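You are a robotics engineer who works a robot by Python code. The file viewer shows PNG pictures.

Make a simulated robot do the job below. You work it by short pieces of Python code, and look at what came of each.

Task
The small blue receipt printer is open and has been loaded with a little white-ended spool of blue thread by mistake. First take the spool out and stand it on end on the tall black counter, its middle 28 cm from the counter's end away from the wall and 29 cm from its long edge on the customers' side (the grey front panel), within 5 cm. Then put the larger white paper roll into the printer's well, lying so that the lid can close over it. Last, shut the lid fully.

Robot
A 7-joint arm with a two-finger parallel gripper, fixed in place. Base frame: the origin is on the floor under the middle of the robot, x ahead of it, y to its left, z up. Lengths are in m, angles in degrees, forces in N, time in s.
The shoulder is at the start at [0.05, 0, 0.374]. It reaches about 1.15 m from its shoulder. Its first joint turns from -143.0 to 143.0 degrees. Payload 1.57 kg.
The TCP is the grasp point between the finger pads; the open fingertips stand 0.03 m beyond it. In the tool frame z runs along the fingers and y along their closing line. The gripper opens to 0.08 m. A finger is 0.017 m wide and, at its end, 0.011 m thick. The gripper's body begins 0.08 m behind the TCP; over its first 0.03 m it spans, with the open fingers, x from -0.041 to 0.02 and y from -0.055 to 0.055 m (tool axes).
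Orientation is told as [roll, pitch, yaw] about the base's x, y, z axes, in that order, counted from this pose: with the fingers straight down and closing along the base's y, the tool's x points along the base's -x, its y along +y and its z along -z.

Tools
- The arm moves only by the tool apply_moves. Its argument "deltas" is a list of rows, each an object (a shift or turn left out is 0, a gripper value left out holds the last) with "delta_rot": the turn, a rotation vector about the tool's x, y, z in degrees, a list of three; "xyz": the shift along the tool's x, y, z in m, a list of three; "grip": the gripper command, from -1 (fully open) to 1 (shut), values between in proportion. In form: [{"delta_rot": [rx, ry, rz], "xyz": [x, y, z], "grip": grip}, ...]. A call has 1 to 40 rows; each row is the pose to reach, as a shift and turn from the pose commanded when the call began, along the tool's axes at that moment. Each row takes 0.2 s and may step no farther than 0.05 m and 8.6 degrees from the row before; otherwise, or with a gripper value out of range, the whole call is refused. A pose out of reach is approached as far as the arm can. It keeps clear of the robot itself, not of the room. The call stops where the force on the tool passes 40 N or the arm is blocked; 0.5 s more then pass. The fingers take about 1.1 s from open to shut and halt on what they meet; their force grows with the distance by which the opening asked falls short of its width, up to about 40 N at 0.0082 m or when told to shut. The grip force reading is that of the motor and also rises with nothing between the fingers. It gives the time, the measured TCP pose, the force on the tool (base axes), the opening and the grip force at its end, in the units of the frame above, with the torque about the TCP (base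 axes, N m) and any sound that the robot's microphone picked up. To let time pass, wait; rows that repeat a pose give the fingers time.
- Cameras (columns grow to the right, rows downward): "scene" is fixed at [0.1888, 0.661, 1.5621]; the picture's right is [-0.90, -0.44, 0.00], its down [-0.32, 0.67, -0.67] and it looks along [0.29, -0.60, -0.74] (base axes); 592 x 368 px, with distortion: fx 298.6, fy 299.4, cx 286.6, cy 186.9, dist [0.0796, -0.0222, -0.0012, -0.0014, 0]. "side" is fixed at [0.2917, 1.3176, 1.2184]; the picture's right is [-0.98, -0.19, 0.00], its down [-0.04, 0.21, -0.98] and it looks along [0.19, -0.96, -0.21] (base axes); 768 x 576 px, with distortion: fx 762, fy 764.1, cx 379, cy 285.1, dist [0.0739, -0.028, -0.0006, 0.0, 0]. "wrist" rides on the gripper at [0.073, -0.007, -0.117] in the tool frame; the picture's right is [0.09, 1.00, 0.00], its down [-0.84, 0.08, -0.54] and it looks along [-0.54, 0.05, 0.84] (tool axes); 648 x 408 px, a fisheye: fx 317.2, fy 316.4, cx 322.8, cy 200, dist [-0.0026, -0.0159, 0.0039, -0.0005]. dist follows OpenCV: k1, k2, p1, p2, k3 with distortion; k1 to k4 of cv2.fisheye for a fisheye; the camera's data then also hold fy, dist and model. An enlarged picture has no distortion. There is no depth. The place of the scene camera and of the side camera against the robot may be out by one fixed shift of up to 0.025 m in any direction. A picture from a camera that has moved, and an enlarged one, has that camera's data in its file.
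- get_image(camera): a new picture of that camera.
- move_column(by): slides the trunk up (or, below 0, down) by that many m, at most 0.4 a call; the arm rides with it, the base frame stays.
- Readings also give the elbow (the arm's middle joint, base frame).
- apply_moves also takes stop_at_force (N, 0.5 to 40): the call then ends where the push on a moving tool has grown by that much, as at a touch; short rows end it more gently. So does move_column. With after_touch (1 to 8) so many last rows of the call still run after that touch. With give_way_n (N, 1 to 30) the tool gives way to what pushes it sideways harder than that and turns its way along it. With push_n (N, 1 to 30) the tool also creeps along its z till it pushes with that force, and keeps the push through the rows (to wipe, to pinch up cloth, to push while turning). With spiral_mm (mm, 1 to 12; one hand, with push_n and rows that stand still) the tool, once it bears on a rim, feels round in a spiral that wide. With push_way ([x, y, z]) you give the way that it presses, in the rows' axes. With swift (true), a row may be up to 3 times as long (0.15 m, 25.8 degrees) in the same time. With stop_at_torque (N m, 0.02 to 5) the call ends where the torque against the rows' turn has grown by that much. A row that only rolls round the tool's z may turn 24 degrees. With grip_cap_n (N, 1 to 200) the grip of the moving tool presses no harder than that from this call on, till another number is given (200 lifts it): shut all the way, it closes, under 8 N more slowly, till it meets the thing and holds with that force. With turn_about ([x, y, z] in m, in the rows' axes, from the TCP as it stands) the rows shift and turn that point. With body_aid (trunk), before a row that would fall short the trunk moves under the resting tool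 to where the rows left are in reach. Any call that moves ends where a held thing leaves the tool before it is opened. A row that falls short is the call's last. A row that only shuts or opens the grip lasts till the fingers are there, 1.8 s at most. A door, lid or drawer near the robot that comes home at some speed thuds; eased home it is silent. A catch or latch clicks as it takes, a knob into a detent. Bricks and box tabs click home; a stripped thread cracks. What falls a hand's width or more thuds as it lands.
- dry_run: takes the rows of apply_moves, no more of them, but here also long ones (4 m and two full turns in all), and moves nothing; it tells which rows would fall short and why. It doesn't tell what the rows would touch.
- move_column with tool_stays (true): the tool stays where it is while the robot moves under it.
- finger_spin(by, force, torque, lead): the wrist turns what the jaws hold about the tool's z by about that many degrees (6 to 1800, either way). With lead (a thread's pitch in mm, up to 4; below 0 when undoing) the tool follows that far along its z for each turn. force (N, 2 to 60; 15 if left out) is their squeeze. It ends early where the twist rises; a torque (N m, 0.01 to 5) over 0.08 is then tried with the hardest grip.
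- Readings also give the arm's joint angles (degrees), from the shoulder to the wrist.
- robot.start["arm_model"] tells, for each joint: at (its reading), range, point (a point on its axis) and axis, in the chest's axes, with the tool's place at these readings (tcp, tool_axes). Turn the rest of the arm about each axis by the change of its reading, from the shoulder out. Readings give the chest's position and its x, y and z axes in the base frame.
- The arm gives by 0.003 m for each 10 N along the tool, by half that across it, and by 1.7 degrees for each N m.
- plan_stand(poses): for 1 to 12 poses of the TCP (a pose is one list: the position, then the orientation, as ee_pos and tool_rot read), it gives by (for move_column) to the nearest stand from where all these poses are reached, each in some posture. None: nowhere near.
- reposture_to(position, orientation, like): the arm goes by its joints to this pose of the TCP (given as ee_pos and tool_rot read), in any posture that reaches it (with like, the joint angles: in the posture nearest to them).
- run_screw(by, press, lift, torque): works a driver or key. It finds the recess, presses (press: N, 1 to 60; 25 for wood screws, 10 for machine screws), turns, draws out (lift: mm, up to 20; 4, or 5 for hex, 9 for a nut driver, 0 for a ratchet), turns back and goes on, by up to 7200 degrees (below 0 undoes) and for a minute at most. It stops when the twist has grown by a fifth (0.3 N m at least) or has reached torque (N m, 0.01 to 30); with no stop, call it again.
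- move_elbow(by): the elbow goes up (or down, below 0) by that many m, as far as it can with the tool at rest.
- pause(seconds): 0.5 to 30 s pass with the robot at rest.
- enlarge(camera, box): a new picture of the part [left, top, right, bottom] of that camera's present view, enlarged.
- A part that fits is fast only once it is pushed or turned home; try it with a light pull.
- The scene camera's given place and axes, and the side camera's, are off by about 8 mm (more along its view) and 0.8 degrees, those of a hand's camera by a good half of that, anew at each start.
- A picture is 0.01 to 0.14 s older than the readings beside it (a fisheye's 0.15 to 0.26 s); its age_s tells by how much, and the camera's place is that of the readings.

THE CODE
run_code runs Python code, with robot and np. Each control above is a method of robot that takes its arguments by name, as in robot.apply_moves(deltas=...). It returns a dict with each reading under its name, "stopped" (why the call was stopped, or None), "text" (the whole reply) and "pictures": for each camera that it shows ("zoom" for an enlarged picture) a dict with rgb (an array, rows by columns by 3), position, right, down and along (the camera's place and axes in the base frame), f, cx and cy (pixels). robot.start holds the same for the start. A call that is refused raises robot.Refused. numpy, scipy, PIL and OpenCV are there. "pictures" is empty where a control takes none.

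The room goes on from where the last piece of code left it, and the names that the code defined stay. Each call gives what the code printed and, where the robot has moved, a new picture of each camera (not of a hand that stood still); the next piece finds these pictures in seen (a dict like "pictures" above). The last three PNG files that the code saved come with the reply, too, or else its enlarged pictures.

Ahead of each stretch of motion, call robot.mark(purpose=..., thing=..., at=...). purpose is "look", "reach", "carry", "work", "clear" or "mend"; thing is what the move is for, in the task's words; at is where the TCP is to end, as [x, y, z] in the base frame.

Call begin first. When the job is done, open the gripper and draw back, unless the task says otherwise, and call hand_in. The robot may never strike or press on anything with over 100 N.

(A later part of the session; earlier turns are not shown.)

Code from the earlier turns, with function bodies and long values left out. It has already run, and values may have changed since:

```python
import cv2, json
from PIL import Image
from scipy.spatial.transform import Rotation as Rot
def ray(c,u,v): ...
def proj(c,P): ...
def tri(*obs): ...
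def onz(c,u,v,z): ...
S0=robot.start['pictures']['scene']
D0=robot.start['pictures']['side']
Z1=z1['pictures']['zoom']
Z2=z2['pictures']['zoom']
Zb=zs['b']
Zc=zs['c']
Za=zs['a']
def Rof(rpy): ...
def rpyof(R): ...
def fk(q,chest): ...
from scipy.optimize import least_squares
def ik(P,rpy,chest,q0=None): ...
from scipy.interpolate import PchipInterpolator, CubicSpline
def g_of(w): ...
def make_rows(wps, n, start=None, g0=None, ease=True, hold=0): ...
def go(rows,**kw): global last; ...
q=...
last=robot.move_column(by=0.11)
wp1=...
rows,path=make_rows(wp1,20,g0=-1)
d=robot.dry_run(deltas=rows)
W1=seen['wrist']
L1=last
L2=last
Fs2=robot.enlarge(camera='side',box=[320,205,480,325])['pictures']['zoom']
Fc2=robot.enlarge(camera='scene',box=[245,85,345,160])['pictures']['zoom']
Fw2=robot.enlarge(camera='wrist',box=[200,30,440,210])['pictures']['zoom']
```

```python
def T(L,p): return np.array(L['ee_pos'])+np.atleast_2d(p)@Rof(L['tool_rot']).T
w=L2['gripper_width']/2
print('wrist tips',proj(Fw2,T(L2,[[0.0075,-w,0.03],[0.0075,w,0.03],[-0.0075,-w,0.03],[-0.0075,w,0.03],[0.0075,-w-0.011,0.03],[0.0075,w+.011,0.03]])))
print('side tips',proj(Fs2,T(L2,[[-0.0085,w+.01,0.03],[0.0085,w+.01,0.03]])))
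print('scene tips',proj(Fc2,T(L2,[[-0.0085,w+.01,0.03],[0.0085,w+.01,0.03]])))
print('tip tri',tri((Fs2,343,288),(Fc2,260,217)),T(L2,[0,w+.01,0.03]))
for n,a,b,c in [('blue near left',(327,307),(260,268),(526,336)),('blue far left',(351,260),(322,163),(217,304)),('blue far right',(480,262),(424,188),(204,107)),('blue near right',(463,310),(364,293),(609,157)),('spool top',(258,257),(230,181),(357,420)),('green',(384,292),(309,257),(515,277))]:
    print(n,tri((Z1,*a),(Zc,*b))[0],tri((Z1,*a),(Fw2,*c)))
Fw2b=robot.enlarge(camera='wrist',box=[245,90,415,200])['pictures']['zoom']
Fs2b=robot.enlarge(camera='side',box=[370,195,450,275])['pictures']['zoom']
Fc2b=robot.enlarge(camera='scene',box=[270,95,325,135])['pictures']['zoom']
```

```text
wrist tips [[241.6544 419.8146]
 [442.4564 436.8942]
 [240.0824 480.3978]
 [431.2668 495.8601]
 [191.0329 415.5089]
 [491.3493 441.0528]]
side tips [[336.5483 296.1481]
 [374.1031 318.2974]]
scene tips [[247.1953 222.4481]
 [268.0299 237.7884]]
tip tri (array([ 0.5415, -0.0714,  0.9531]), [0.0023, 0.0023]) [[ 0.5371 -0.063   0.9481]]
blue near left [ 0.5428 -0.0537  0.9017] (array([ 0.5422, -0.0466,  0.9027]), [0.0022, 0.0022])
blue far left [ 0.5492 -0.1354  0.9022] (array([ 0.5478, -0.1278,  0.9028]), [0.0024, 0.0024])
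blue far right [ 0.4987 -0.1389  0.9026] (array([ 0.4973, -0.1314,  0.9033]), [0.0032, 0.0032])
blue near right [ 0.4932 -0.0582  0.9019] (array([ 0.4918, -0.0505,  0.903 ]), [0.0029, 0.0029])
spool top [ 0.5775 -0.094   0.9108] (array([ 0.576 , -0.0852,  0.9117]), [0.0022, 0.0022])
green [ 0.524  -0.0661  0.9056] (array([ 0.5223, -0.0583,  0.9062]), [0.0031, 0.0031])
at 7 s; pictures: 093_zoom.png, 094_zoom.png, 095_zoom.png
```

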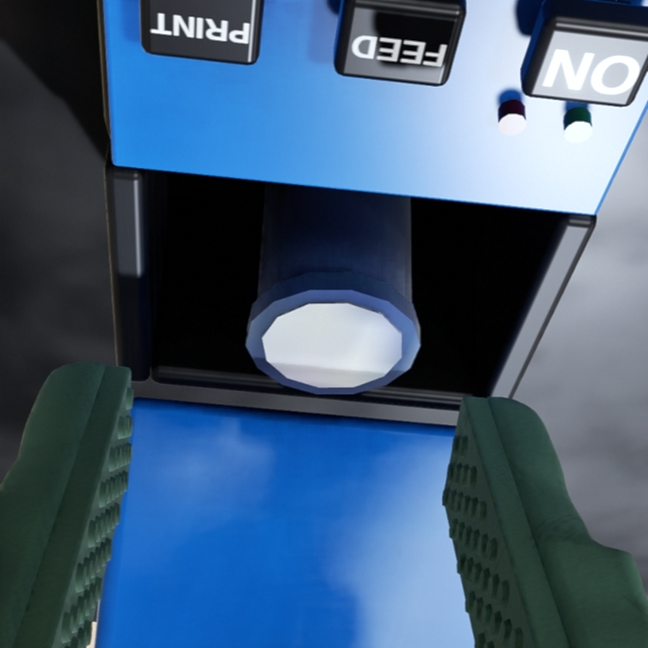

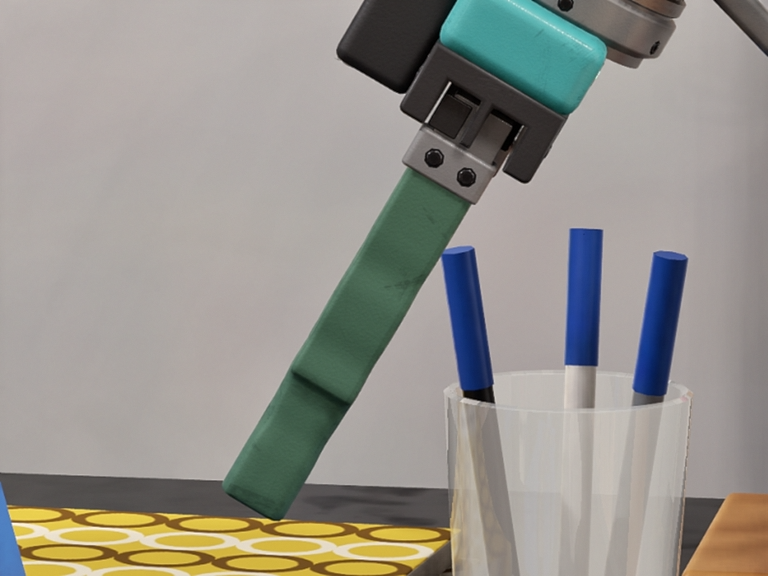

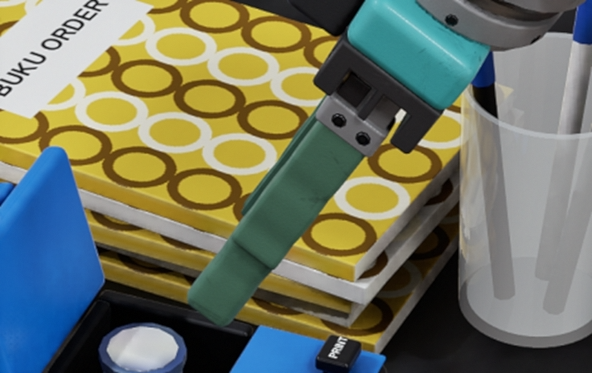

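```python
CAL={'side':np.zeros(6),'scene':np.zeros(6),'wrist':np.zeros(6)}
def cc(c,kind,L=None,cal=None):
    x=(CAL if cal is None else cal)[kind];dp,dr=x[:3],x[3:]
    if kind=='wrist':
        R=Rof(L['tool_rot']);dp=R@dp;dr=R@dr
    Q=Rot.from_rotvec(dr).as_matrix();o={k:v for k,v in c.items()}
    o['position']=np.array(c['position'])+dp
    for k in('right','down','along'):o[k]=Q@np.array(c[k])
    return o
OBS=[];KNOWN={}
def ob(n,c,kind,uv,L=None,s=2.):OBS.append((n,c,kind,np.array(uv,float),L,s))
for n,a,b,c in [('bnl',(327,307),(260,268),(526,336)),('bfl',(351,260),(322,163),(217,304)),('bfr',(480,262),(424,188),(204,107)),('bnr',(463,310),(364,293),(609,157)),('spool',(258,257),(230,181),(357,420)),('green',(384,292),(309,257),(515,277))]:
    ob(n,Z1,'side',a);ob(n,Zc,'scene',b);ob(n,Fw2,'wrist',c,L2)
ob('cblack',Za,'scene',(227,331));ob('cblack',Zb,'side',(256,307))
ob('cgrey',Za,'scene',(273,360));ob('cgrey',Zb,'side',(351,320))
ob('cfar',D0,'side',(36,428),s=1.5);ob('cfar',S0,'scene',(68,259),s=1.5)
ob('cwall',D0,'side',(313,260),s=1.5);ob('cwall',S0,'scene',(279,64),s=1.5)
ob('hole',Z1,'side',(630,442));ob('hole',Z2,'scene',(357,303));ob('hole',W1,'wrist',(38,338.5),L1,s=2)
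ob('pb1',Z1,'side',(154,425));ob('pb1',Zc,'scene',(132,311),s=3)
ob('pb2',Z1,'side',(317,430));ob('pb2',Zc,'scene',(251,343),s=3)
KNOWN['tip2']=T(L2,[0,w+.009,0.03])[0]
ob('tip2',Fs2b,'side',(251,505),s=4);ob('tip2',Fc2b,'scene',(205,316),s=3)
KNOWN['tip0']=T(robot.start,[0,0.04+.009,0.03])[0]
ob('tip0',Zb,'side',(584,497),s=4)
KNOWN['tl']=T(L2,[0.0075,-w,0.03])[0];KNOWN['tr']=T(L2,[0.0075,w,0.03])[0]
ob('tl',Fw2,'wrist',(231,436),L2,s=4);ob('tr',Fw2,'wrist',(438,454),L2,s=4)
def ba():
    global CAL,PT
    names=sorted({o[0] for o in OBS}-set(KNOWN))
    P0=[tri(*[(o[1],*o[3]) for o in OBS if o[0]==n])[0] for n in names]
    sig=np.r_[[.012]*3,[.01]*3,[.012]*3,[.01]*3,[.003]*3,[.006]*3]
    def f(x):
        cal={'side':x[:6],'scene':x[6:12],'wrist':x[12:18]}
        pts=dict(zip(names,x[18:].reshape(-1,3)));pts.update(KNOWN)
        return np.concatenate([(proj(cc(c,k,L,cal),pts[n])[0]-uv)/s for n,c,k,uv,L,s in OBS]+[x[:18]/sig])
    s=least_squares(f,np.r_[np.zeros(18),np.ravel(P0)],x_scale=0.01)
    x=s.x;CAL={'side':x[:6],'scene':x[6:12],'wrist':x[12:18]};PT=dict(zip(names,x[18:].reshape(-1,3)))
    print(CAL);print('rms',np.sqrt(np.mean(s.fun**2)),'max',np.abs(s.fun).max())
    for n in names:print(n,PT[n])
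ba()
zr=np.mean([PT[k][2] for k in('bnl','bfl','bfr','bnr')])-0.0015
c=cc(Fw2b,'wrist',L2)
for n,uv in [('L out front',(108,168)),('L in front',(143,171)),('R in front',(567,216)),('R out front',(596,218)),('L in back',(150,380)),('R in back',(490,398)),('back out',(300,411))]:
    print(n,onz(c,*uv,zr))
for uv in[(247,340),(421,345)]:print('flange',onz(c,*uv,PT['spool'][2]-0.002))
c=cc(Fw2,'wrist',L2)
# finger thickness
for uv in[(228,436),(178,440),(441,454),(490,464),(115,521),(548,552),(150,500),(515,530)]:
    o,d=ray(c,*uv);R=Rof(L2['tool_rot']);o=R.T@(o-L2['ee_pos']);d=R.T@d;print(uv,o+d*(0.0075-o[0])/d[0])
```

```text
{'side': array([-0.0074,  0.0019, -0.0013,  0.0035, -0.001 ,  0.0011]), 'scene': array([ 0.0066, -0.0021, -0.0069,  0.0051,  0.002 , -0.005 ]), 'wrist': array([ 0.0014,  0.0013,  0.0044,  0.0001,  0.0027, -0.0009])}
rms 0.32941213036360584 max 1.464692436831144
bfl [ 0.5445 -0.1261  0.8983]
bfr [ 0.4943 -0.1299  0.8982]
bnl [ 0.5389 -0.046   0.898 ]
bnr [ 0.489  -0.0497  0.898 ]
cblack [0.3207 0.5547 0.8552]
cfar [0.8572 0.5488 0.8539]
cgrey [0.3024 0.5555 0.8545]
cwall [ 0.8565 -0.6333  0.8446]
green [ 0.5191 -0.0576  0.9013]
hole [0.42   0.0203 0.8701]
pb1 [ 0.6028 -0.0411  0.8514]
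pb2 [ 0.5423 -0.0449  0.8515]
spool [ 0.5722 -0.0843  0.9073]
L out front [ 0.5474 -0.1274  0.8966]
L in front [ 0.5469 -0.1217  0.8966]
R in front [ 0.5422 -0.0498  0.8966]
R out front [ 0.5417 -0.0449  0.8966]
L in back [ 0.6068 -0.1173  0.8966]
R in back [ 0.597  -0.0454  0.8966]
back out [ 0.6111 -0.0841  0.8966]
flange [ 0.577  -0.0998  0.9053]
flange [ 0.5714 -0.0676  0.9053]
(228, 436) [ 0.0075 -0.0232  0.0295]
(178, 440) [ 0.0075 -0.0331  0.0254]
(441, 454) [0.0075 0.0229 0.0295]
(490, 464) [0.0075 0.0331 0.0265]
(115, 521) [ 0.0075 -0.0377 -0.008 ]
(548, 552) [ 0.0075  0.0372 -0.0071]
(150, 500) [ 0.0075 -0.0335 -0.0001]
(515, 530) [ 0.0075  0.0328 -0.0004]
at 7 s; pictures: none, as the robot has not moved
```

```python
robot.mark(purpose='reach',thing='spool of blue thread',at=[0.566,-0.0845,0.910])
rows,path=make_rows([([0.5495,-0.0857,0.938],[0,-30,4.2],g_of(0.0405))],6,g0=g_of(0.044))
for r in rows:r['grip']=g_of(0.0405)
print(robot.dry_run(deltas=rows)['text'])
go(rows);L3=last
Fs3=robot.enlarge(camera='side',box=[335,235,445,320])['pictures']['zoom']
Fc3=robot.enlarge(camera='scene',box=[255,108,325,158])['pictures']['zoom']
Fw3=robot.enlarge(camera='wrist',box=[225,90,425,240])['pictures']['zoom']
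```

```text
every row is in reach
time: 9.0
ee_pos: [0.5484, -0.0842, 0.9379]
tool_rot: [-0.2, -30.4, 4.6]
wrist_force: [-0.7, 0.0, -0.4]
wrist_torque: [-0.01, -0.02, 0.02]
gripper_width: 0.0402
grip_force: 0.2
joint angles: [-41.8, -2.6, 19.7, 11.9, -55.4, 32.6, 3.4]
elbow: [0.1992, -0.1242, 1.0668]
joints allow a turn about the tool's z of: [180.0, -190.0]
trunk travel left (down, up): [-0.204, 0.006]
chest position: [0.0007, 0.0011, 0.5681]
chest axes: [[1.0, 0.0, -0.0008], [0.0, 1.0, -0.0003], [0.0008, 0.0003, 1.0]]
at 9 s; pictures: scene, wrist, side, 098_zoom.png, 099_zoom.png, 100_zoom.png
```

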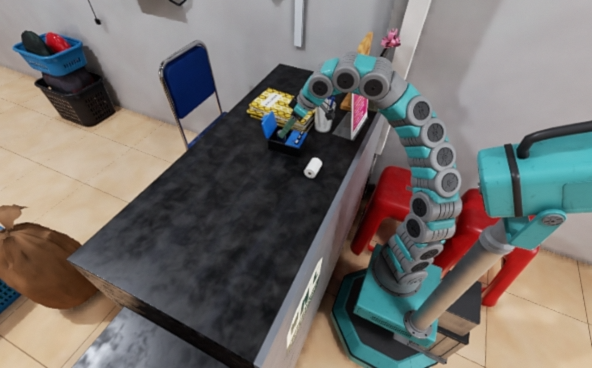

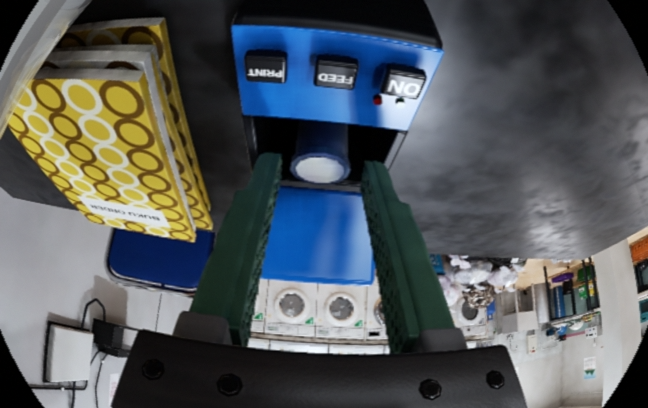

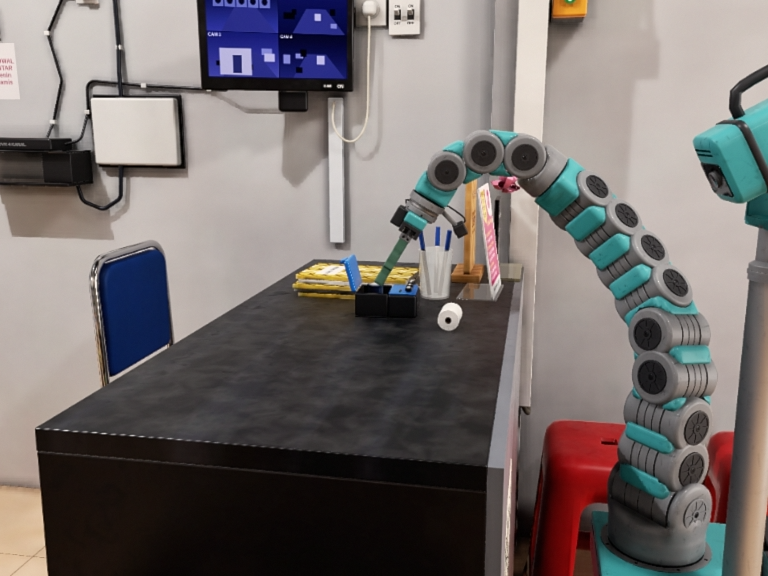

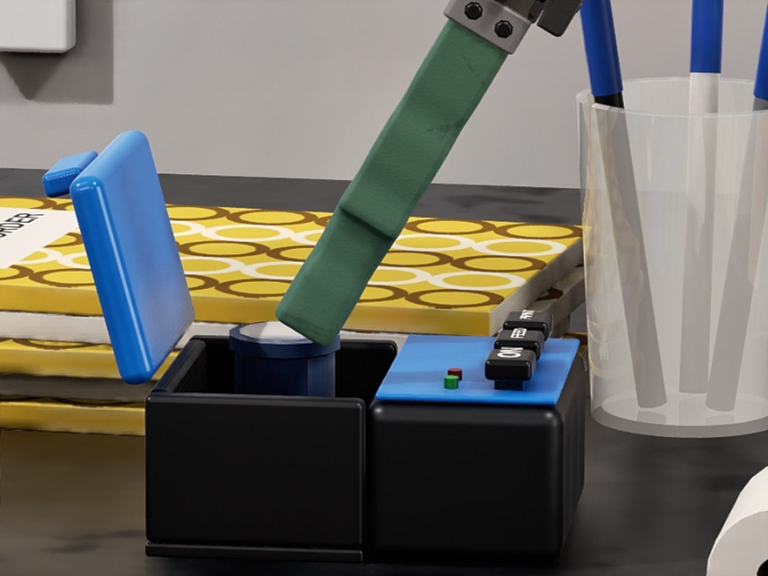

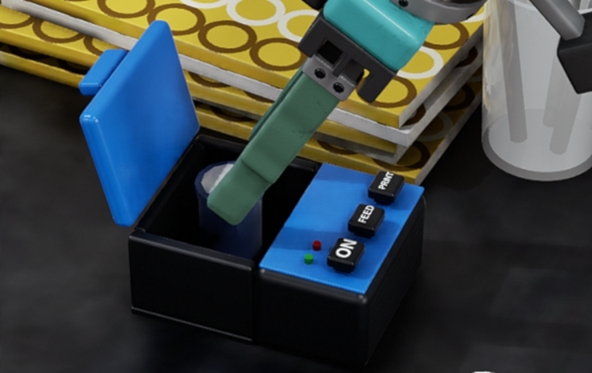

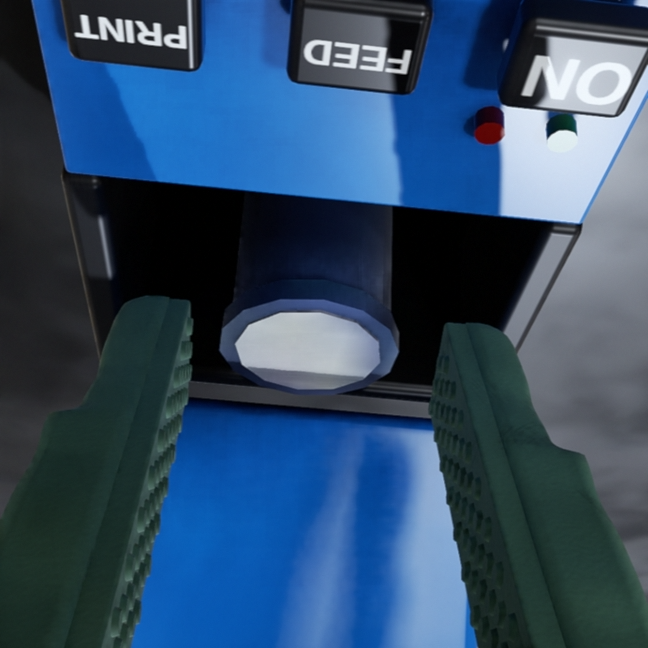

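```python
for n,uv in [('bfl',(66,172)),('bnl',(581,223)),('spool',(309,349)),('green',(562,140))]: ob(n,Fw3,'wrist',uv,L3)
w=L3['gripper_width']/2
KNOWN['tip3']=T(L3,[0,w+.009,0.03])[0];ob('tip3',Fs3,'side',(299,333),s=3);ob('tip3',Fc3,'scene',(222,217),s=3)
ba()
print('spool in tool',(PT['spool']-L3['ee_pos'])@Rof(L3['tool_rot']))
go([{'xyz':[-0.001*k/4,-0.0005*k/4,0.032*k/4]} for k in range(1,5)],stop_at_force=6)
if not last['stopped']:
    go([{'grip':1}],grip_cap_n=15)
L4=last
Fs4=robot.enlarge(camera='side',box=[335,235,445,320])['pictures']['zoom']
Fw4=robot.enlarge(camera='wrist',box=[225,110,425,260])['pictures']['zoom']
```

```text
{'side': array([-0.0068,  0.0008, -0.001 ,  0.0042,  0.0001,  0.0009]), 'scene': array([ 0.008 , -0.0014, -0.0065,  0.0052,  0.0037, -0.0057]), 'wrist': array([ 0.0015,  0.001 ,  0.0031, -0.0009,  0.0058, -0.0017])}
rms 0.4032533199658768 max 1.2079874867134777
bfl [ 0.5444 -0.1264  0.8974]
bfr [ 0.4943 -0.1304  0.8973]
bnl [ 0.5387 -0.0458  0.8974]
bnr [ 0.4887 -0.0494  0.8974]
cblack [0.3207 0.5554 0.8556]
cfar [0.8563 0.5492 0.8537]
cgrey [0.3024 0.5562 0.855 ]
cwall [ 0.8564 -0.6346  0.8428]
green [ 0.5191 -0.0572  0.901 ]
hole [0.4199 0.0206 0.8698]
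pb1 [ 0.6025 -0.0409  0.8507]
pb2 [ 0.542  -0.0448  0.8509]
spool [ 0.5719 -0.084   0.9063]
spool in tool [-0.0042 -0.0016  0.0391]
time: 10.6
ee_pos: [0.5671, -0.0852, 0.9129]
tool_rot: [-0.1, -30.3, 4.6]
wrist_force: [-0.9, -0.3, 0.2]
wrist_torque: [0.02, -0.04, 0.0]
gripper_width: 0.0402
grip_force: 0.1
joint angles: [-39.8, -2.3, 21.2, 12.9, -56.0, 31.1, 4.3]
elbow: [0.2128, -0.1279, 1.0548]
joints allow a turn about the tool's z of: [180.0, -190.0]
trunk travel left (down, up): [-0.204, 0.006]
chest position: [0.0008, 0.0011, 0.568]
chest axes: [[1.0, 0.0, -0.001], [0.0, 1.0, -0.0002], [0.001, 0.0002, 1.0]]
time: 12.1
ee_pos: [0.5663, -0.0845, 0.9131]
tool_rot: [-0.2, -30.0, 4.5]
wrist_force: [-0.3, 0.0, -0.4]
mean force: [0.23, -0.16, -0.03]
wrist_torque: [-0.02, -0.01, -0.03]
gripper_width: 0.0309
grip_force: 12.5
joint angles: [-40.0, -2.2, 21.1, 12.7, -55.8, 31.3, 4.0]
elbow: [0.2146, -0.1272, 1.0598]
joints allow a turn about the tool's z of: [180.0, -190.0]
trunk travel left (down, up): [-0.204, 0.006]
chest position: [0.0008, 0.0011, 0.5681]
chest axes: [[1.0, 0.0, -0.0008], [0.0, 1.0, -0.0002], [0.0008, 0.0002, 1.0]]
at 12 s; pictures: scene, wrist, side, 104_zoom.png, 105_zoom.png
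```

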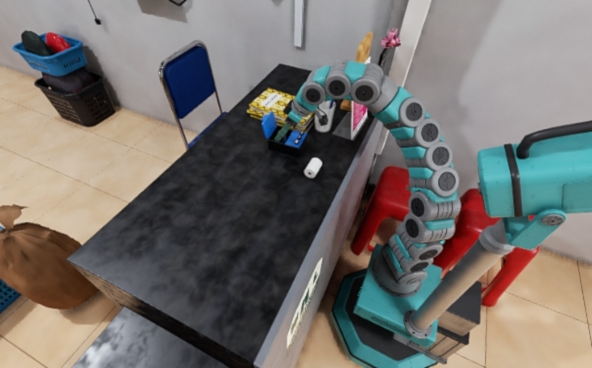

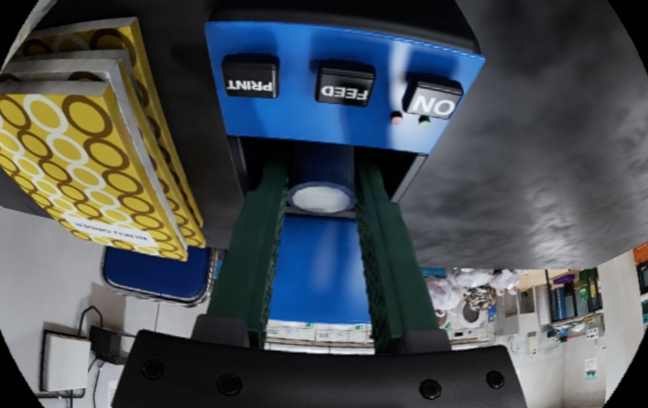

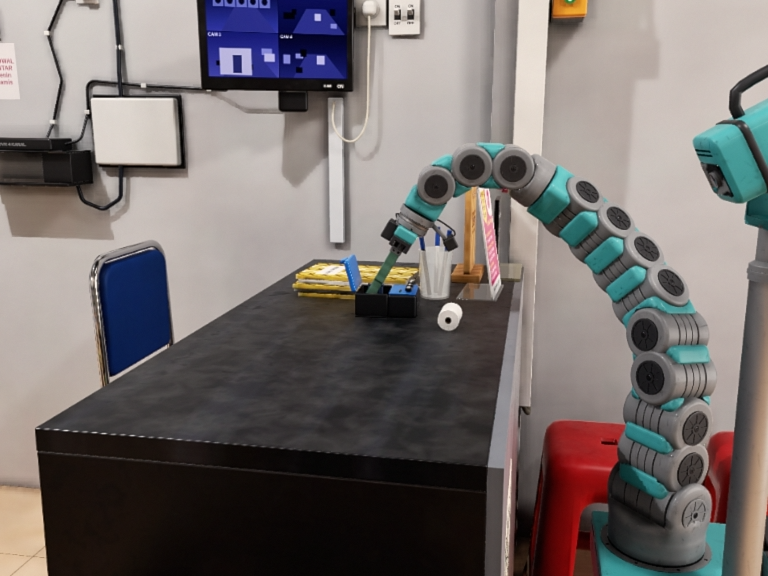

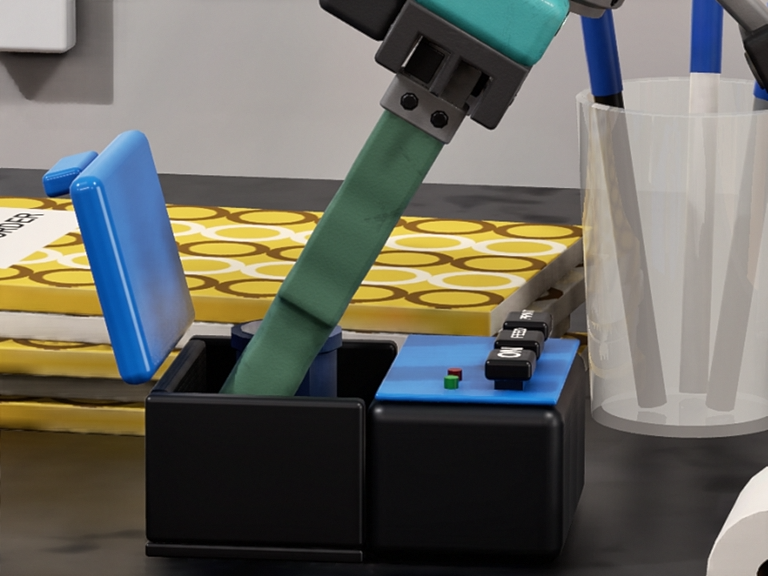

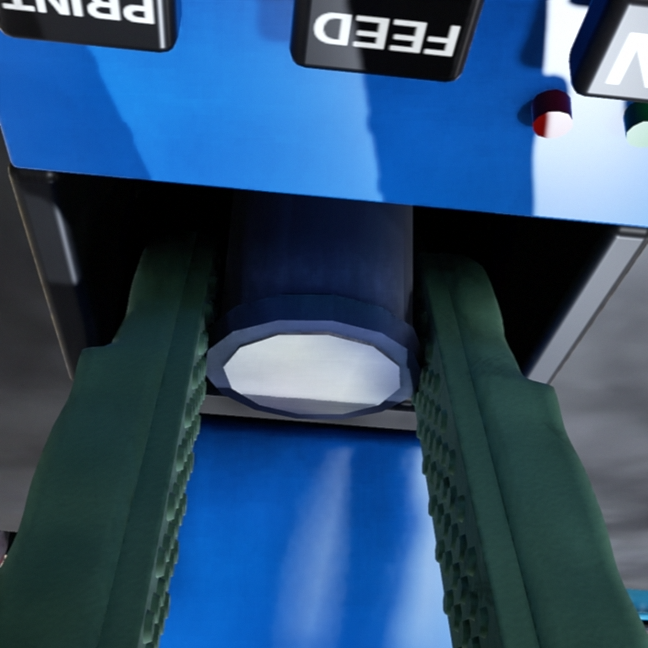

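```python
robot.mark(purpose='carry',thing='spool of blue thread',at=[0.598,0.27,0.91])
wp=[([0.5655,-0.0845,0.955],[-0.2,-30,4.5],None),([0.563,-0.07,0.978],[-0.2,-30,5],None),([0.568,0.03,0.975],[-0.2,-30,10],None),([0.594,0.235,0.945],[-0.2,-30,19],None),([0.598,0.27,0.922],[-0.2,-30,20],None)]
rows,path=make_rows(wp,22)
d=robot.dry_run(deltas=rows);print(d['text'])
if 'every row is in reach' in d['text']:
    go(rows);L5=last
    print(proj(cc(D0,'side'),last['ee_pos']),proj(cc(S0,'scene'),last['ee_pos']))
    u,v=proj(cc(D0,'side'),last['ee_pos'])[0].astype(int).tolist()
    Fs5=robot.enlarge(camera='side',box=[u-60,v-25,u+60,v+65])['pictures']['zoom']
    Fc5=robot.enlarge(camera='scene',box=[255,108,335,185])['pictures']['zoom']
    Fw5=robot.enlarge(camera='wrist',box=[225,80,425,240])['pictures']['zoom']
```

```text
every row is in reach
time: 17.4
ee_pos: [0.5984, 0.2685, 0.9214]
tool_rot: [0.0, -29.9, 20.0]
wrist_force: [-0.4, -0.8, -0.2]
wrist_torque: [0.01, 0.01, 0.0]
gripper_width: 0.0309
grip_force: 11.9
joint angles: [-62.4, 6.9, 14.2, 6.4, -38.6, 32.1, 8.5]
elbow: [0.2788, 0.1167, 1.0595]
joints allow a turn about the tool's z of: [180.0, -180.0]
trunk travel left (down, up): [-0.204, 0.006]
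chest position: [0.0009, 0.0016, 0.5687]
chest axes: [[1.0, 0.0, -0.0013], [0.0, 1.0, -0.002], [0.0013, 0.002, 1.0]]
[[310.1887 322.9329]] [[215.7354 198.0612]]
at 17 s; pictures: scene, wrist, side, 109_zoom.png, 110_zoom.png, 111_zoom.png
```

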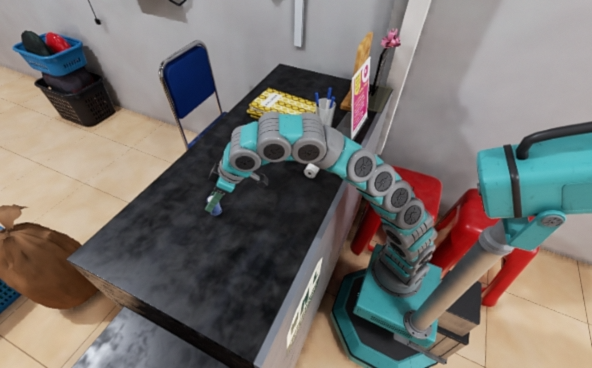

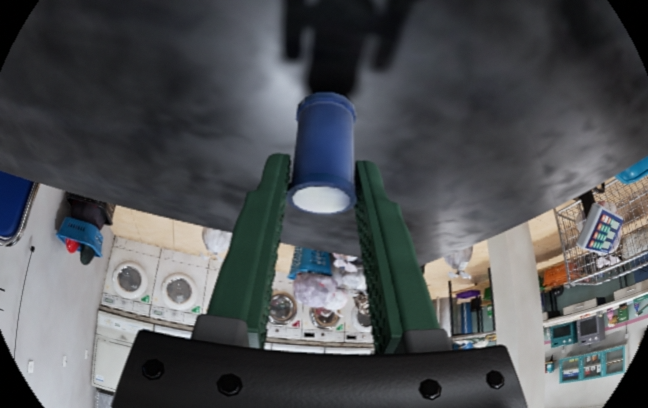

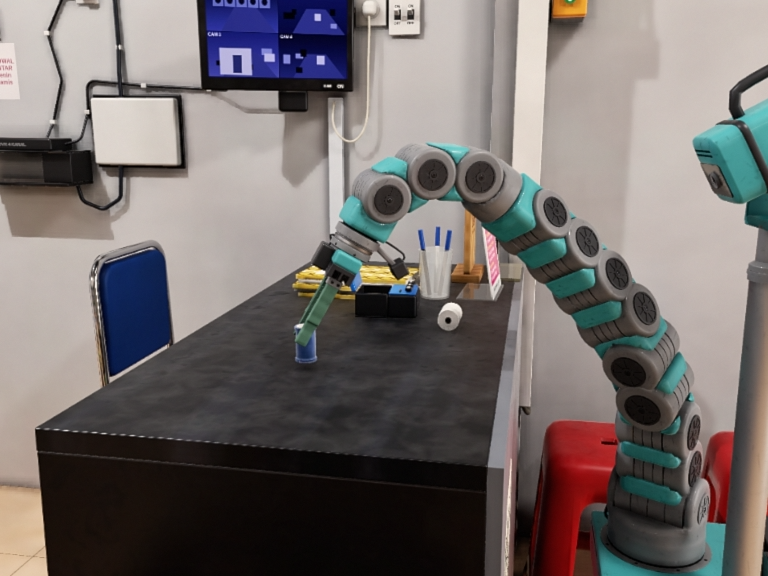

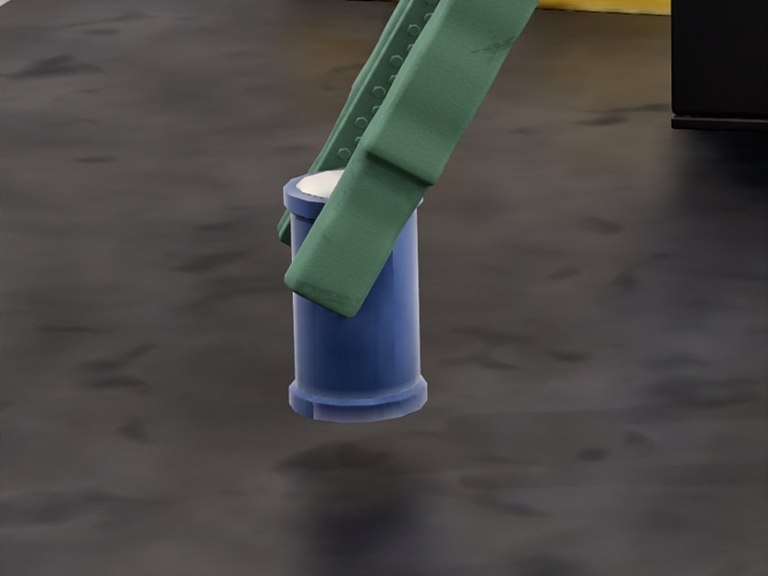

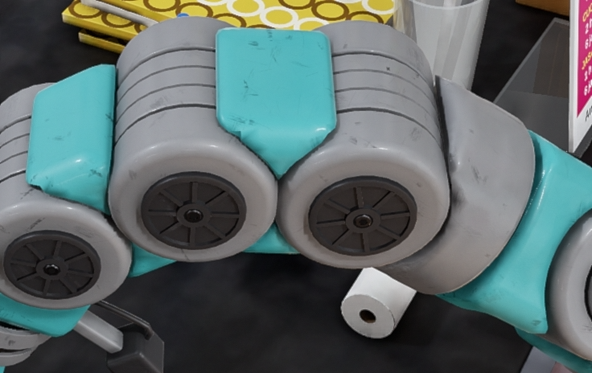

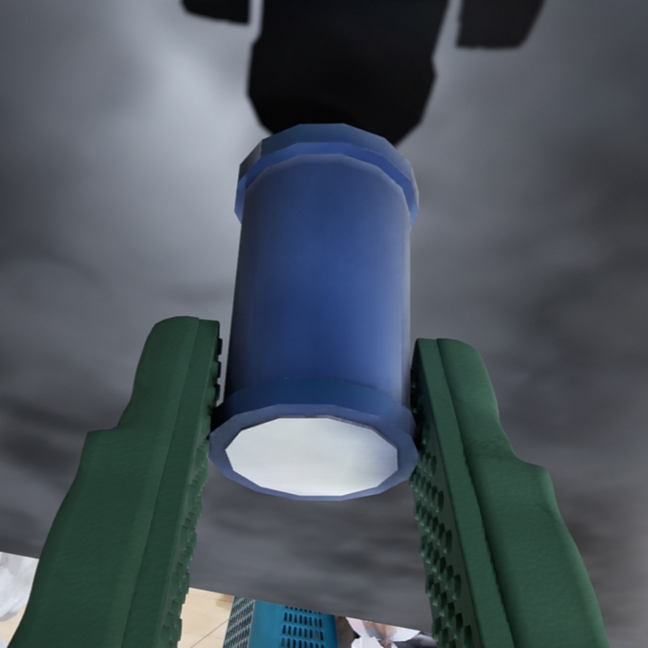

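```python
P=np.array(last['ee_pos'])
rows,path=make_rows([(P+[0,0,-0.018],last['tool_rot'],None)],9,ease=False)
go(rows,stop_at_force=2);L6=last
Fs6=robot.enlarge(camera='side',box=[u-60,v-25,u+60,v+65])['pictures']['zoom']
Rs=robot.enlarge(camera='side',box=[410,290,490,350])['pictures']['zoom']
im=Image.fromarray(Z2['rgb']).crop((320,225,430,335)).resize((770,770),Image.BICUBIC);im.save('roll_scene.png')
Image.fromarray(Rs['rgb']).save('roll_side.png');Image.fromarray(Fs6['rgb']).save('spool.png')
```

```text
time: 19.7
ee_pos: [0.6001, 0.2689, 0.9074]
tool_rot: [-0.2, -29.9, 20.0]
wrist_force: [0.6, 0.0, -0.9]
wrist_torque: [-0.02, 0.01, -0.02]
gripper_width: 0.0309
grip_force: 12.0
joint angles: [-61.7, 6.4, 14.4, 7.8, -39.1, 31.0, 10.5]
elbow: [0.2813, 0.1096, 1.0578]
joints allow a turn about the tool's z of: [160.0, -180.0]
trunk travel left (down, up): [-0.204, 0.006]
chest position: [0.0009, 0.0016, 0.5687]
chest axes: [[1.0, 0.0, -0.0013], [0.0, 1.0, -0.002], [0.0013, 0.002, 1.0]]
stopped in row 9: the force on the tool changed by as much as was asked; the commanded pose now lies on the row's line, as far along as the tool got
at 20 s; pictures: scene, wrist, side, roll_scene.png, roll_side.png, spool.png
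```

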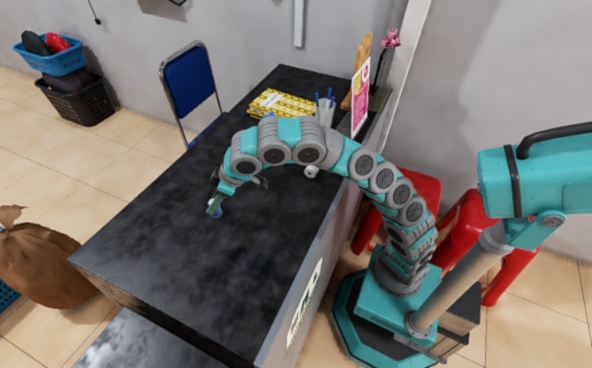

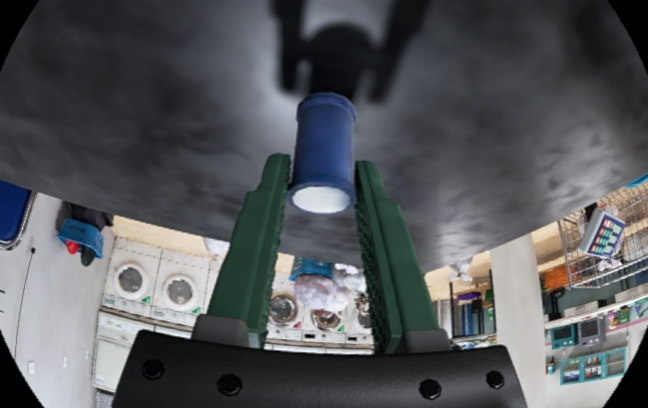

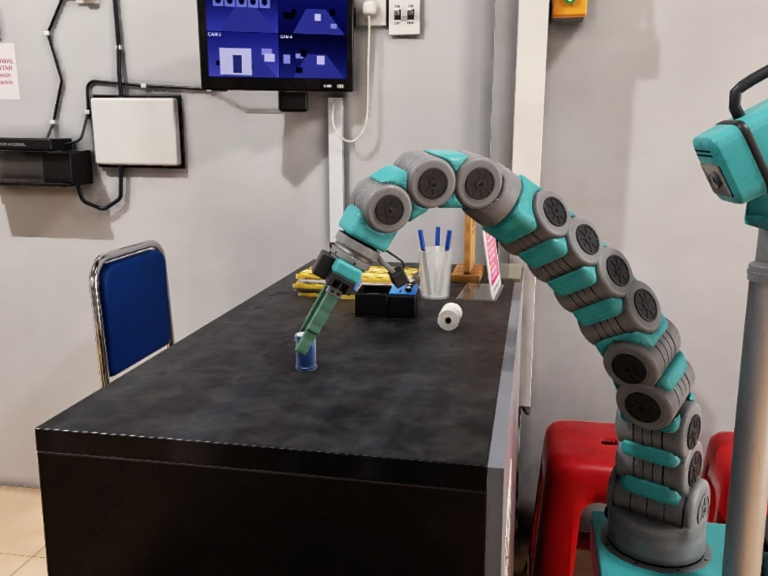

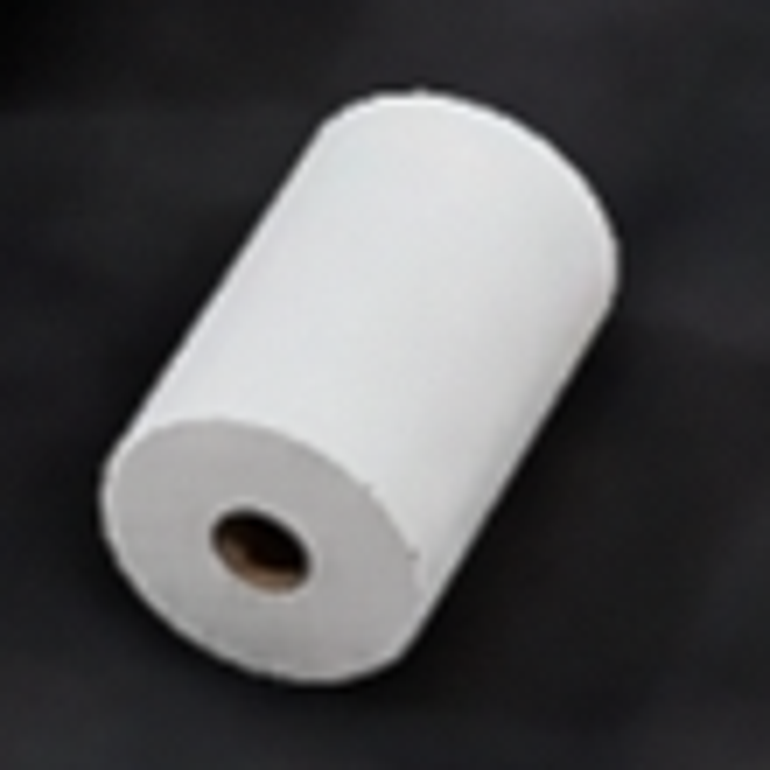

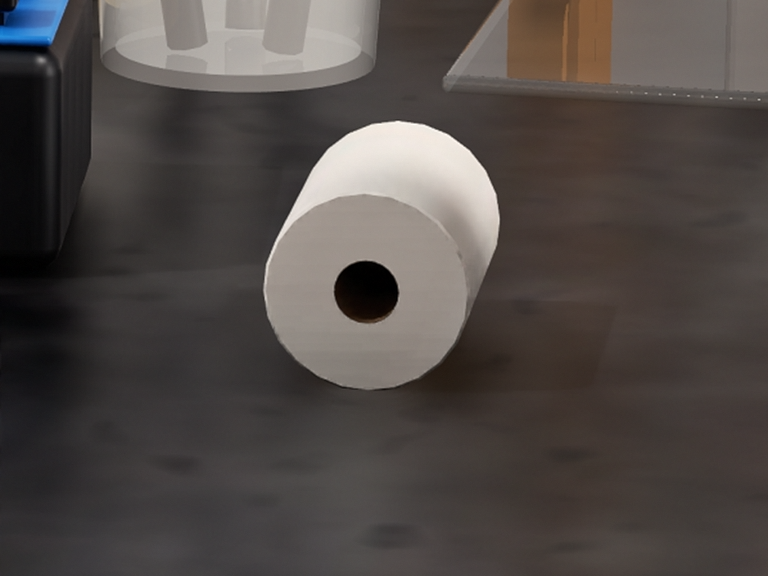

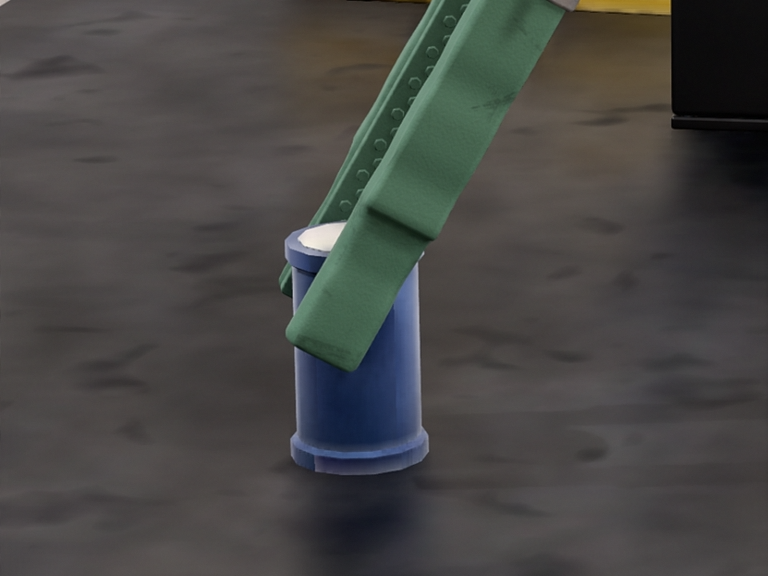

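```python
def outline(c,seed,thr):
    g=c['rgb'].astype(np.float32).min(2);m=(cv2.GaussianBlur(g,(0,0),0.8)>thr).astype(np.uint8)
    n,lab=cv2.connectedComponents(m);m=(lab==lab[seed[1],seed[0]]).astype(np.uint8)
    return np.argwhere(m)[:,::-1].astype(float)
ang=np.linspace(0,2*np.pi,36,endpoint=False);DIR=np.stack([np.cos(ang),np.sin(ang)])
def cyl(x):
    C=x[:3];a=np.array([-np.sin(x[3]),np.cos(x[3]),0]);b=np.array([np.cos(x[3]),np.sin(x[3]),0])
    t=np.linspace(0,2*np.pi,90,endpoint=False)
    ring=np.outer(np.cos(t),b)*x[4]+np.outer(np.sin(t),[0,0,1])*x[4]
    return np.r_[C+a*x[5]/2+ring,C-a*x[5]/2+ring]
SIL=[(cc(Rs,'side'),(outline(Rs,(400,160),115)@DIR).max(0)),(cc(Z2,'scene'),(outline(Z2,(378,265),120)@DIR).max(0))]
def fitroll(SIL,x0):
    s=least_squares(lambda x:np.concatenate([(proj(c,cyl(x))@DIR).max(0)-h for c,h in SIL]),x0,x_scale=[.01,.01,.01,.1,.01,.01])
    print(s.x[:3],'yaw',np.degrees(s.x[3]),'r,len',s.x[4:],'rms',np.sqrt(np.mean(s.fun**2)));return s.x
RX=fitroll(SIL,[0.42,-0.008,0.87,0,0.019,0.057])
for pit in (-18,-20,-22,-25):
    print(pit,[round(ik(np.array(p),[0,pit,4],np.array([0,0,0.5685]))[1],2) for p in ([0.562,-0.084,0.93],[0.56,-0.084,0.965],[0.5,-0.06,0.975],[0.42,-0.01,0.975])])
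```

```text
[ 0.4199 -0.0084  0.8695] yaw -0.6899250271568299 r,len [0.0187 0.0558] rms 0.5936513677648209
-18 [np.float64(1.03), np.float64(2.99), np.float64(1.67), np.float64(0.0)]
-20 [np.float64(0.28), np.float64(2.24), np.float64(0.91), np.float64(0.0)]
-22 [np.float64(0.0), np.float64(1.5), np.float64(0.16), np.float64(0.0)]
-25 [np.float64(0.0), np.float64(0.38), np.float64(0.0), np.float64(0.0)]
at 20 s; pictures: none, as the robot has not moved
```

```python
robot.mark(purpose='clear',thing='spool of blue thread',at=[0.575,0.26,0.955])
go([{'grip':g_of(0.056)}])
robot.mark(purpose='reach',thing='white paper roll',at=[0.409,-0.0084,0.906])
wp=[([0.575,0.26,0.953],[0,-30,20],g_of(0.06)),([0.54,0.22,0.965],[0,-30,17],-1),([0.42,0.03,0.955],[0,-28,3],None),([0.396,-0.0084,0.931],[0,-28,-0.5],None)]
rows,path=make_rows(wp,18,g0=g_of(0.056))
d=robot.dry_run(deltas=rows);print(d['text'])
if 'every row is in reach' in d['text']:
    go(rows);L7=last
    Fs7=robot.enlarge(camera='side',box=[400,260,510,345])['pictures']['zoom']
    Fc7=robot.enlarge(camera='scene',box=[280,135,360,190])['pictures']['zoom']
    Fw7=robot.enlarge(camera='wrist',box=[195,50,455,230])['pictures']['zoom']
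```

```text
time: 20.4
ee_pos: [0.5999, 0.2693, 0.907]
tool_rot: [-0.3, -30.4, 20.0]
wrist_force: [0.2, 0.0, 0.3]
mean force: [0.41, -0.01, 0.3]
wrist_torque: [-0.01, 0.01, 0.02]
gripper_width: 0.056
grip_force: 0.0
joint angles: [-61.5, 6.2, 14.4, 8.2, -39.3, 30.7, 11.1]
elbow: [0.2793, 0.1059, 1.0595]
joints allow a turn about the tool's z of: [160.0, -180.0]
trunk travel left (down, up): [-0.204, 0.006]
chest position: [0.0009, 0.0016, 0.5687]
chest axes: [[1.0, 0.0, -0.0013], [0.0, 1.0, -0.002], [0.0013, 0.002, 1.0]]
every row is in reach
time: 25.1
ee_pos: [0.3962, -0.0072, 0.9317]
tool_rot: [-0.1, -27.8, -0.3]
wrist_force: [0.6, 0.5, 0.5]
wrist_torque: [-0.01, -0.02, -0.01]
gripper_width: 0.0798
grip_force: 0.1
joint angles: [-45.1, -8.8, 13.7, 20.1, -48.1, 34.1, 32.6]
elbow: [0.09, -0.1344, 1.0808]
joints allow a turn about the tool's z of: [170.0, -210.0]
trunk travel left (down, up): [-0.204, 0.006]
chest position: [-0.0, -0.0007, 0.5701]
chest axes: [[1.0, 0.0, 0.0001], [0.0, 1.0, -0.0003], [-0.0001, 0.0003, 1.0]]
at 25 s; pictures: scene, wrist, side, 120_zoom.png, 121_zoom.png, 122_zoom.png
```

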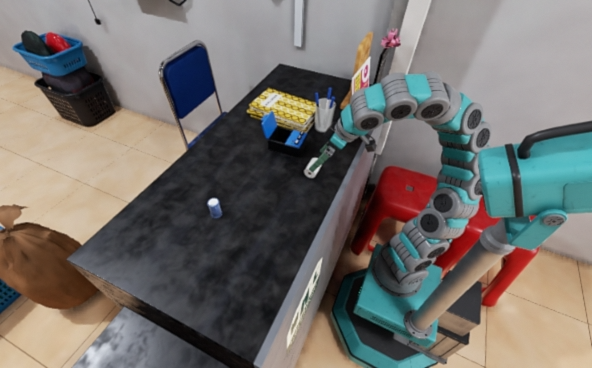

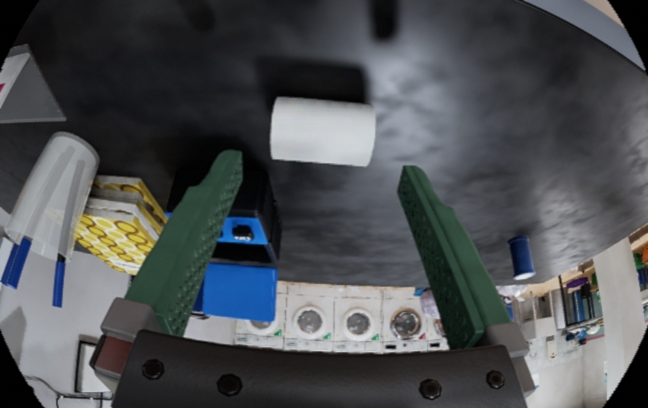

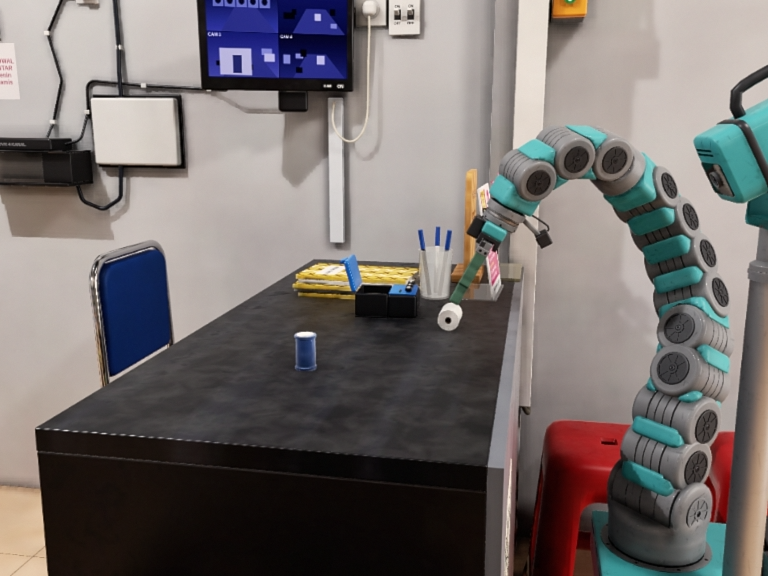

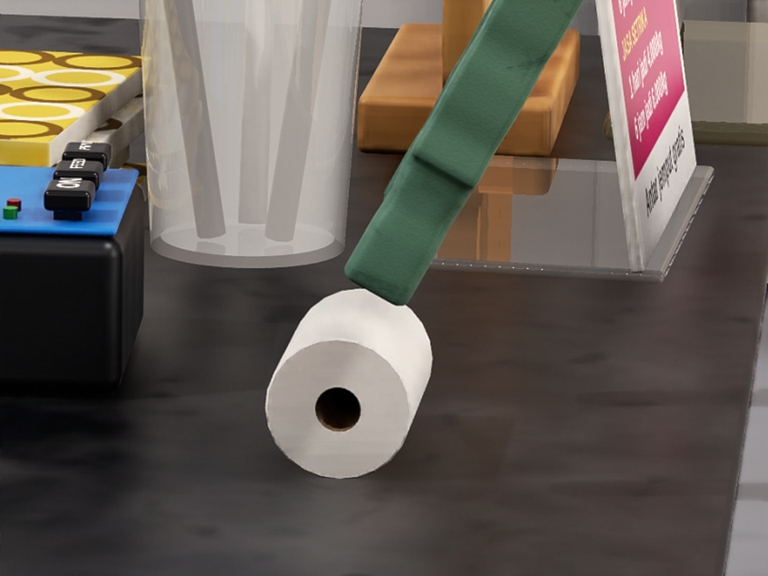

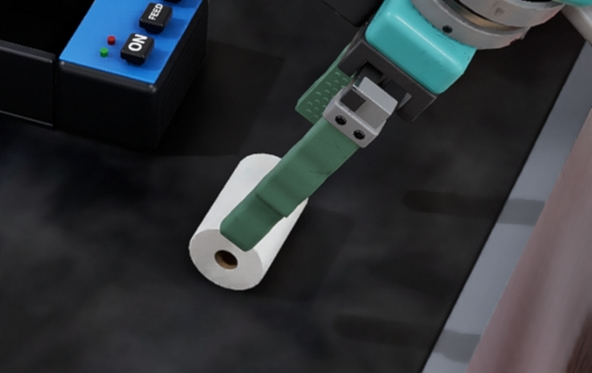

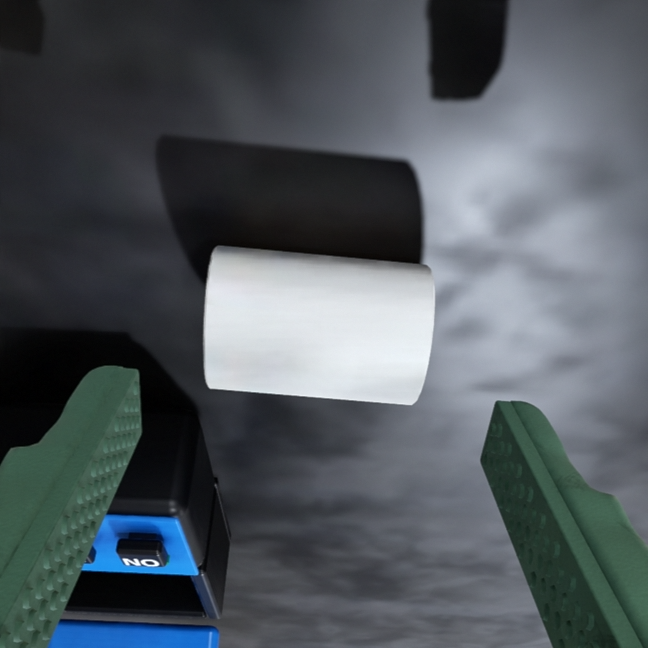

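```python
c=dict(Fw7);im=c['rgb'].copy();im[:,440:]=0;im[:240]=0;im[410:]=0;c['rgb']=im
SIL2=SIL+[(cc(Fw7,'wrist',L7),(outline(c,(320,320),160)@DIR).max(0))]
RX=fitroll(SIL2,RX)
print('tip seen',tri((cc(Fs7,'side'),373,293),(cc(Fc7,'scene'),233,243)),'model',T(L7,[0,0.049,0.03]))
print('tip proj',proj(cc(Fs7,'side'),T(L7,[0,0.049,0.03])))
print('spool',tri((cc(seen['side'],'side'),305,334.5),(cc(seen['scene'],'scene'),213,202)))
```

```text
[ 0.4193 -0.0074  0.8693] yaw 0.0457076136880642 r,len [0.0186 0.0576] rms 3.761041952637912
tip seen (array([0.4088, 0.0444, 0.9065]), [0.0003, 0.0003]) model [[0.4105 0.0417 0.9051]]
tip proj [[368.237  295.8872]]
spool (array([0.6061, 0.2738, 0.9053]), [0.001, 0.001])
at 25 s; pictures: none, as the robot has not moved
```

```python
P=np.array(last['ee_pos'])
rows,path=make_rows([(P+[0.013,0,-0.027],last['tool_rot'],g_of(0.07))],5,g0=-1)
go(rows,stop_at_force=5);L8=last
Fs8=robot.enlarge(camera='side',box=[410,285,490,345])['pictures']['zoom']
```

```text
time: 26.8
ee_pos: [0.4088, -0.006, 0.9055]
tool_rot: [0.3, -27.6, -1.0]
wrist_force: [0.1, 0.6, -0.3]
wrist_torque: [-0.02, 0.03, 0.02]
gripper_width: 0.0705
grip_force: 0.1
joint angles: [-41.6, -8.8, 15.6, 21.4, -49.6, 32.5, 34.2]
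elbow: [0.0974, -0.1364, 1.0702]
joints allow a turn about the tool's z of: [170.0, -220.0]
trunk travel left (down, up): [-0.204, 0.006]
chest position: [-0.0, -0.0007, 0.5701]
chest axes: [[1.0, 0.0, 0.0], [0.0, 1.0, -0.0003], [0.0, 0.0003, 1.0]]
at 27 s; pictures: scene, wrist, side, 125_zoom.png
```

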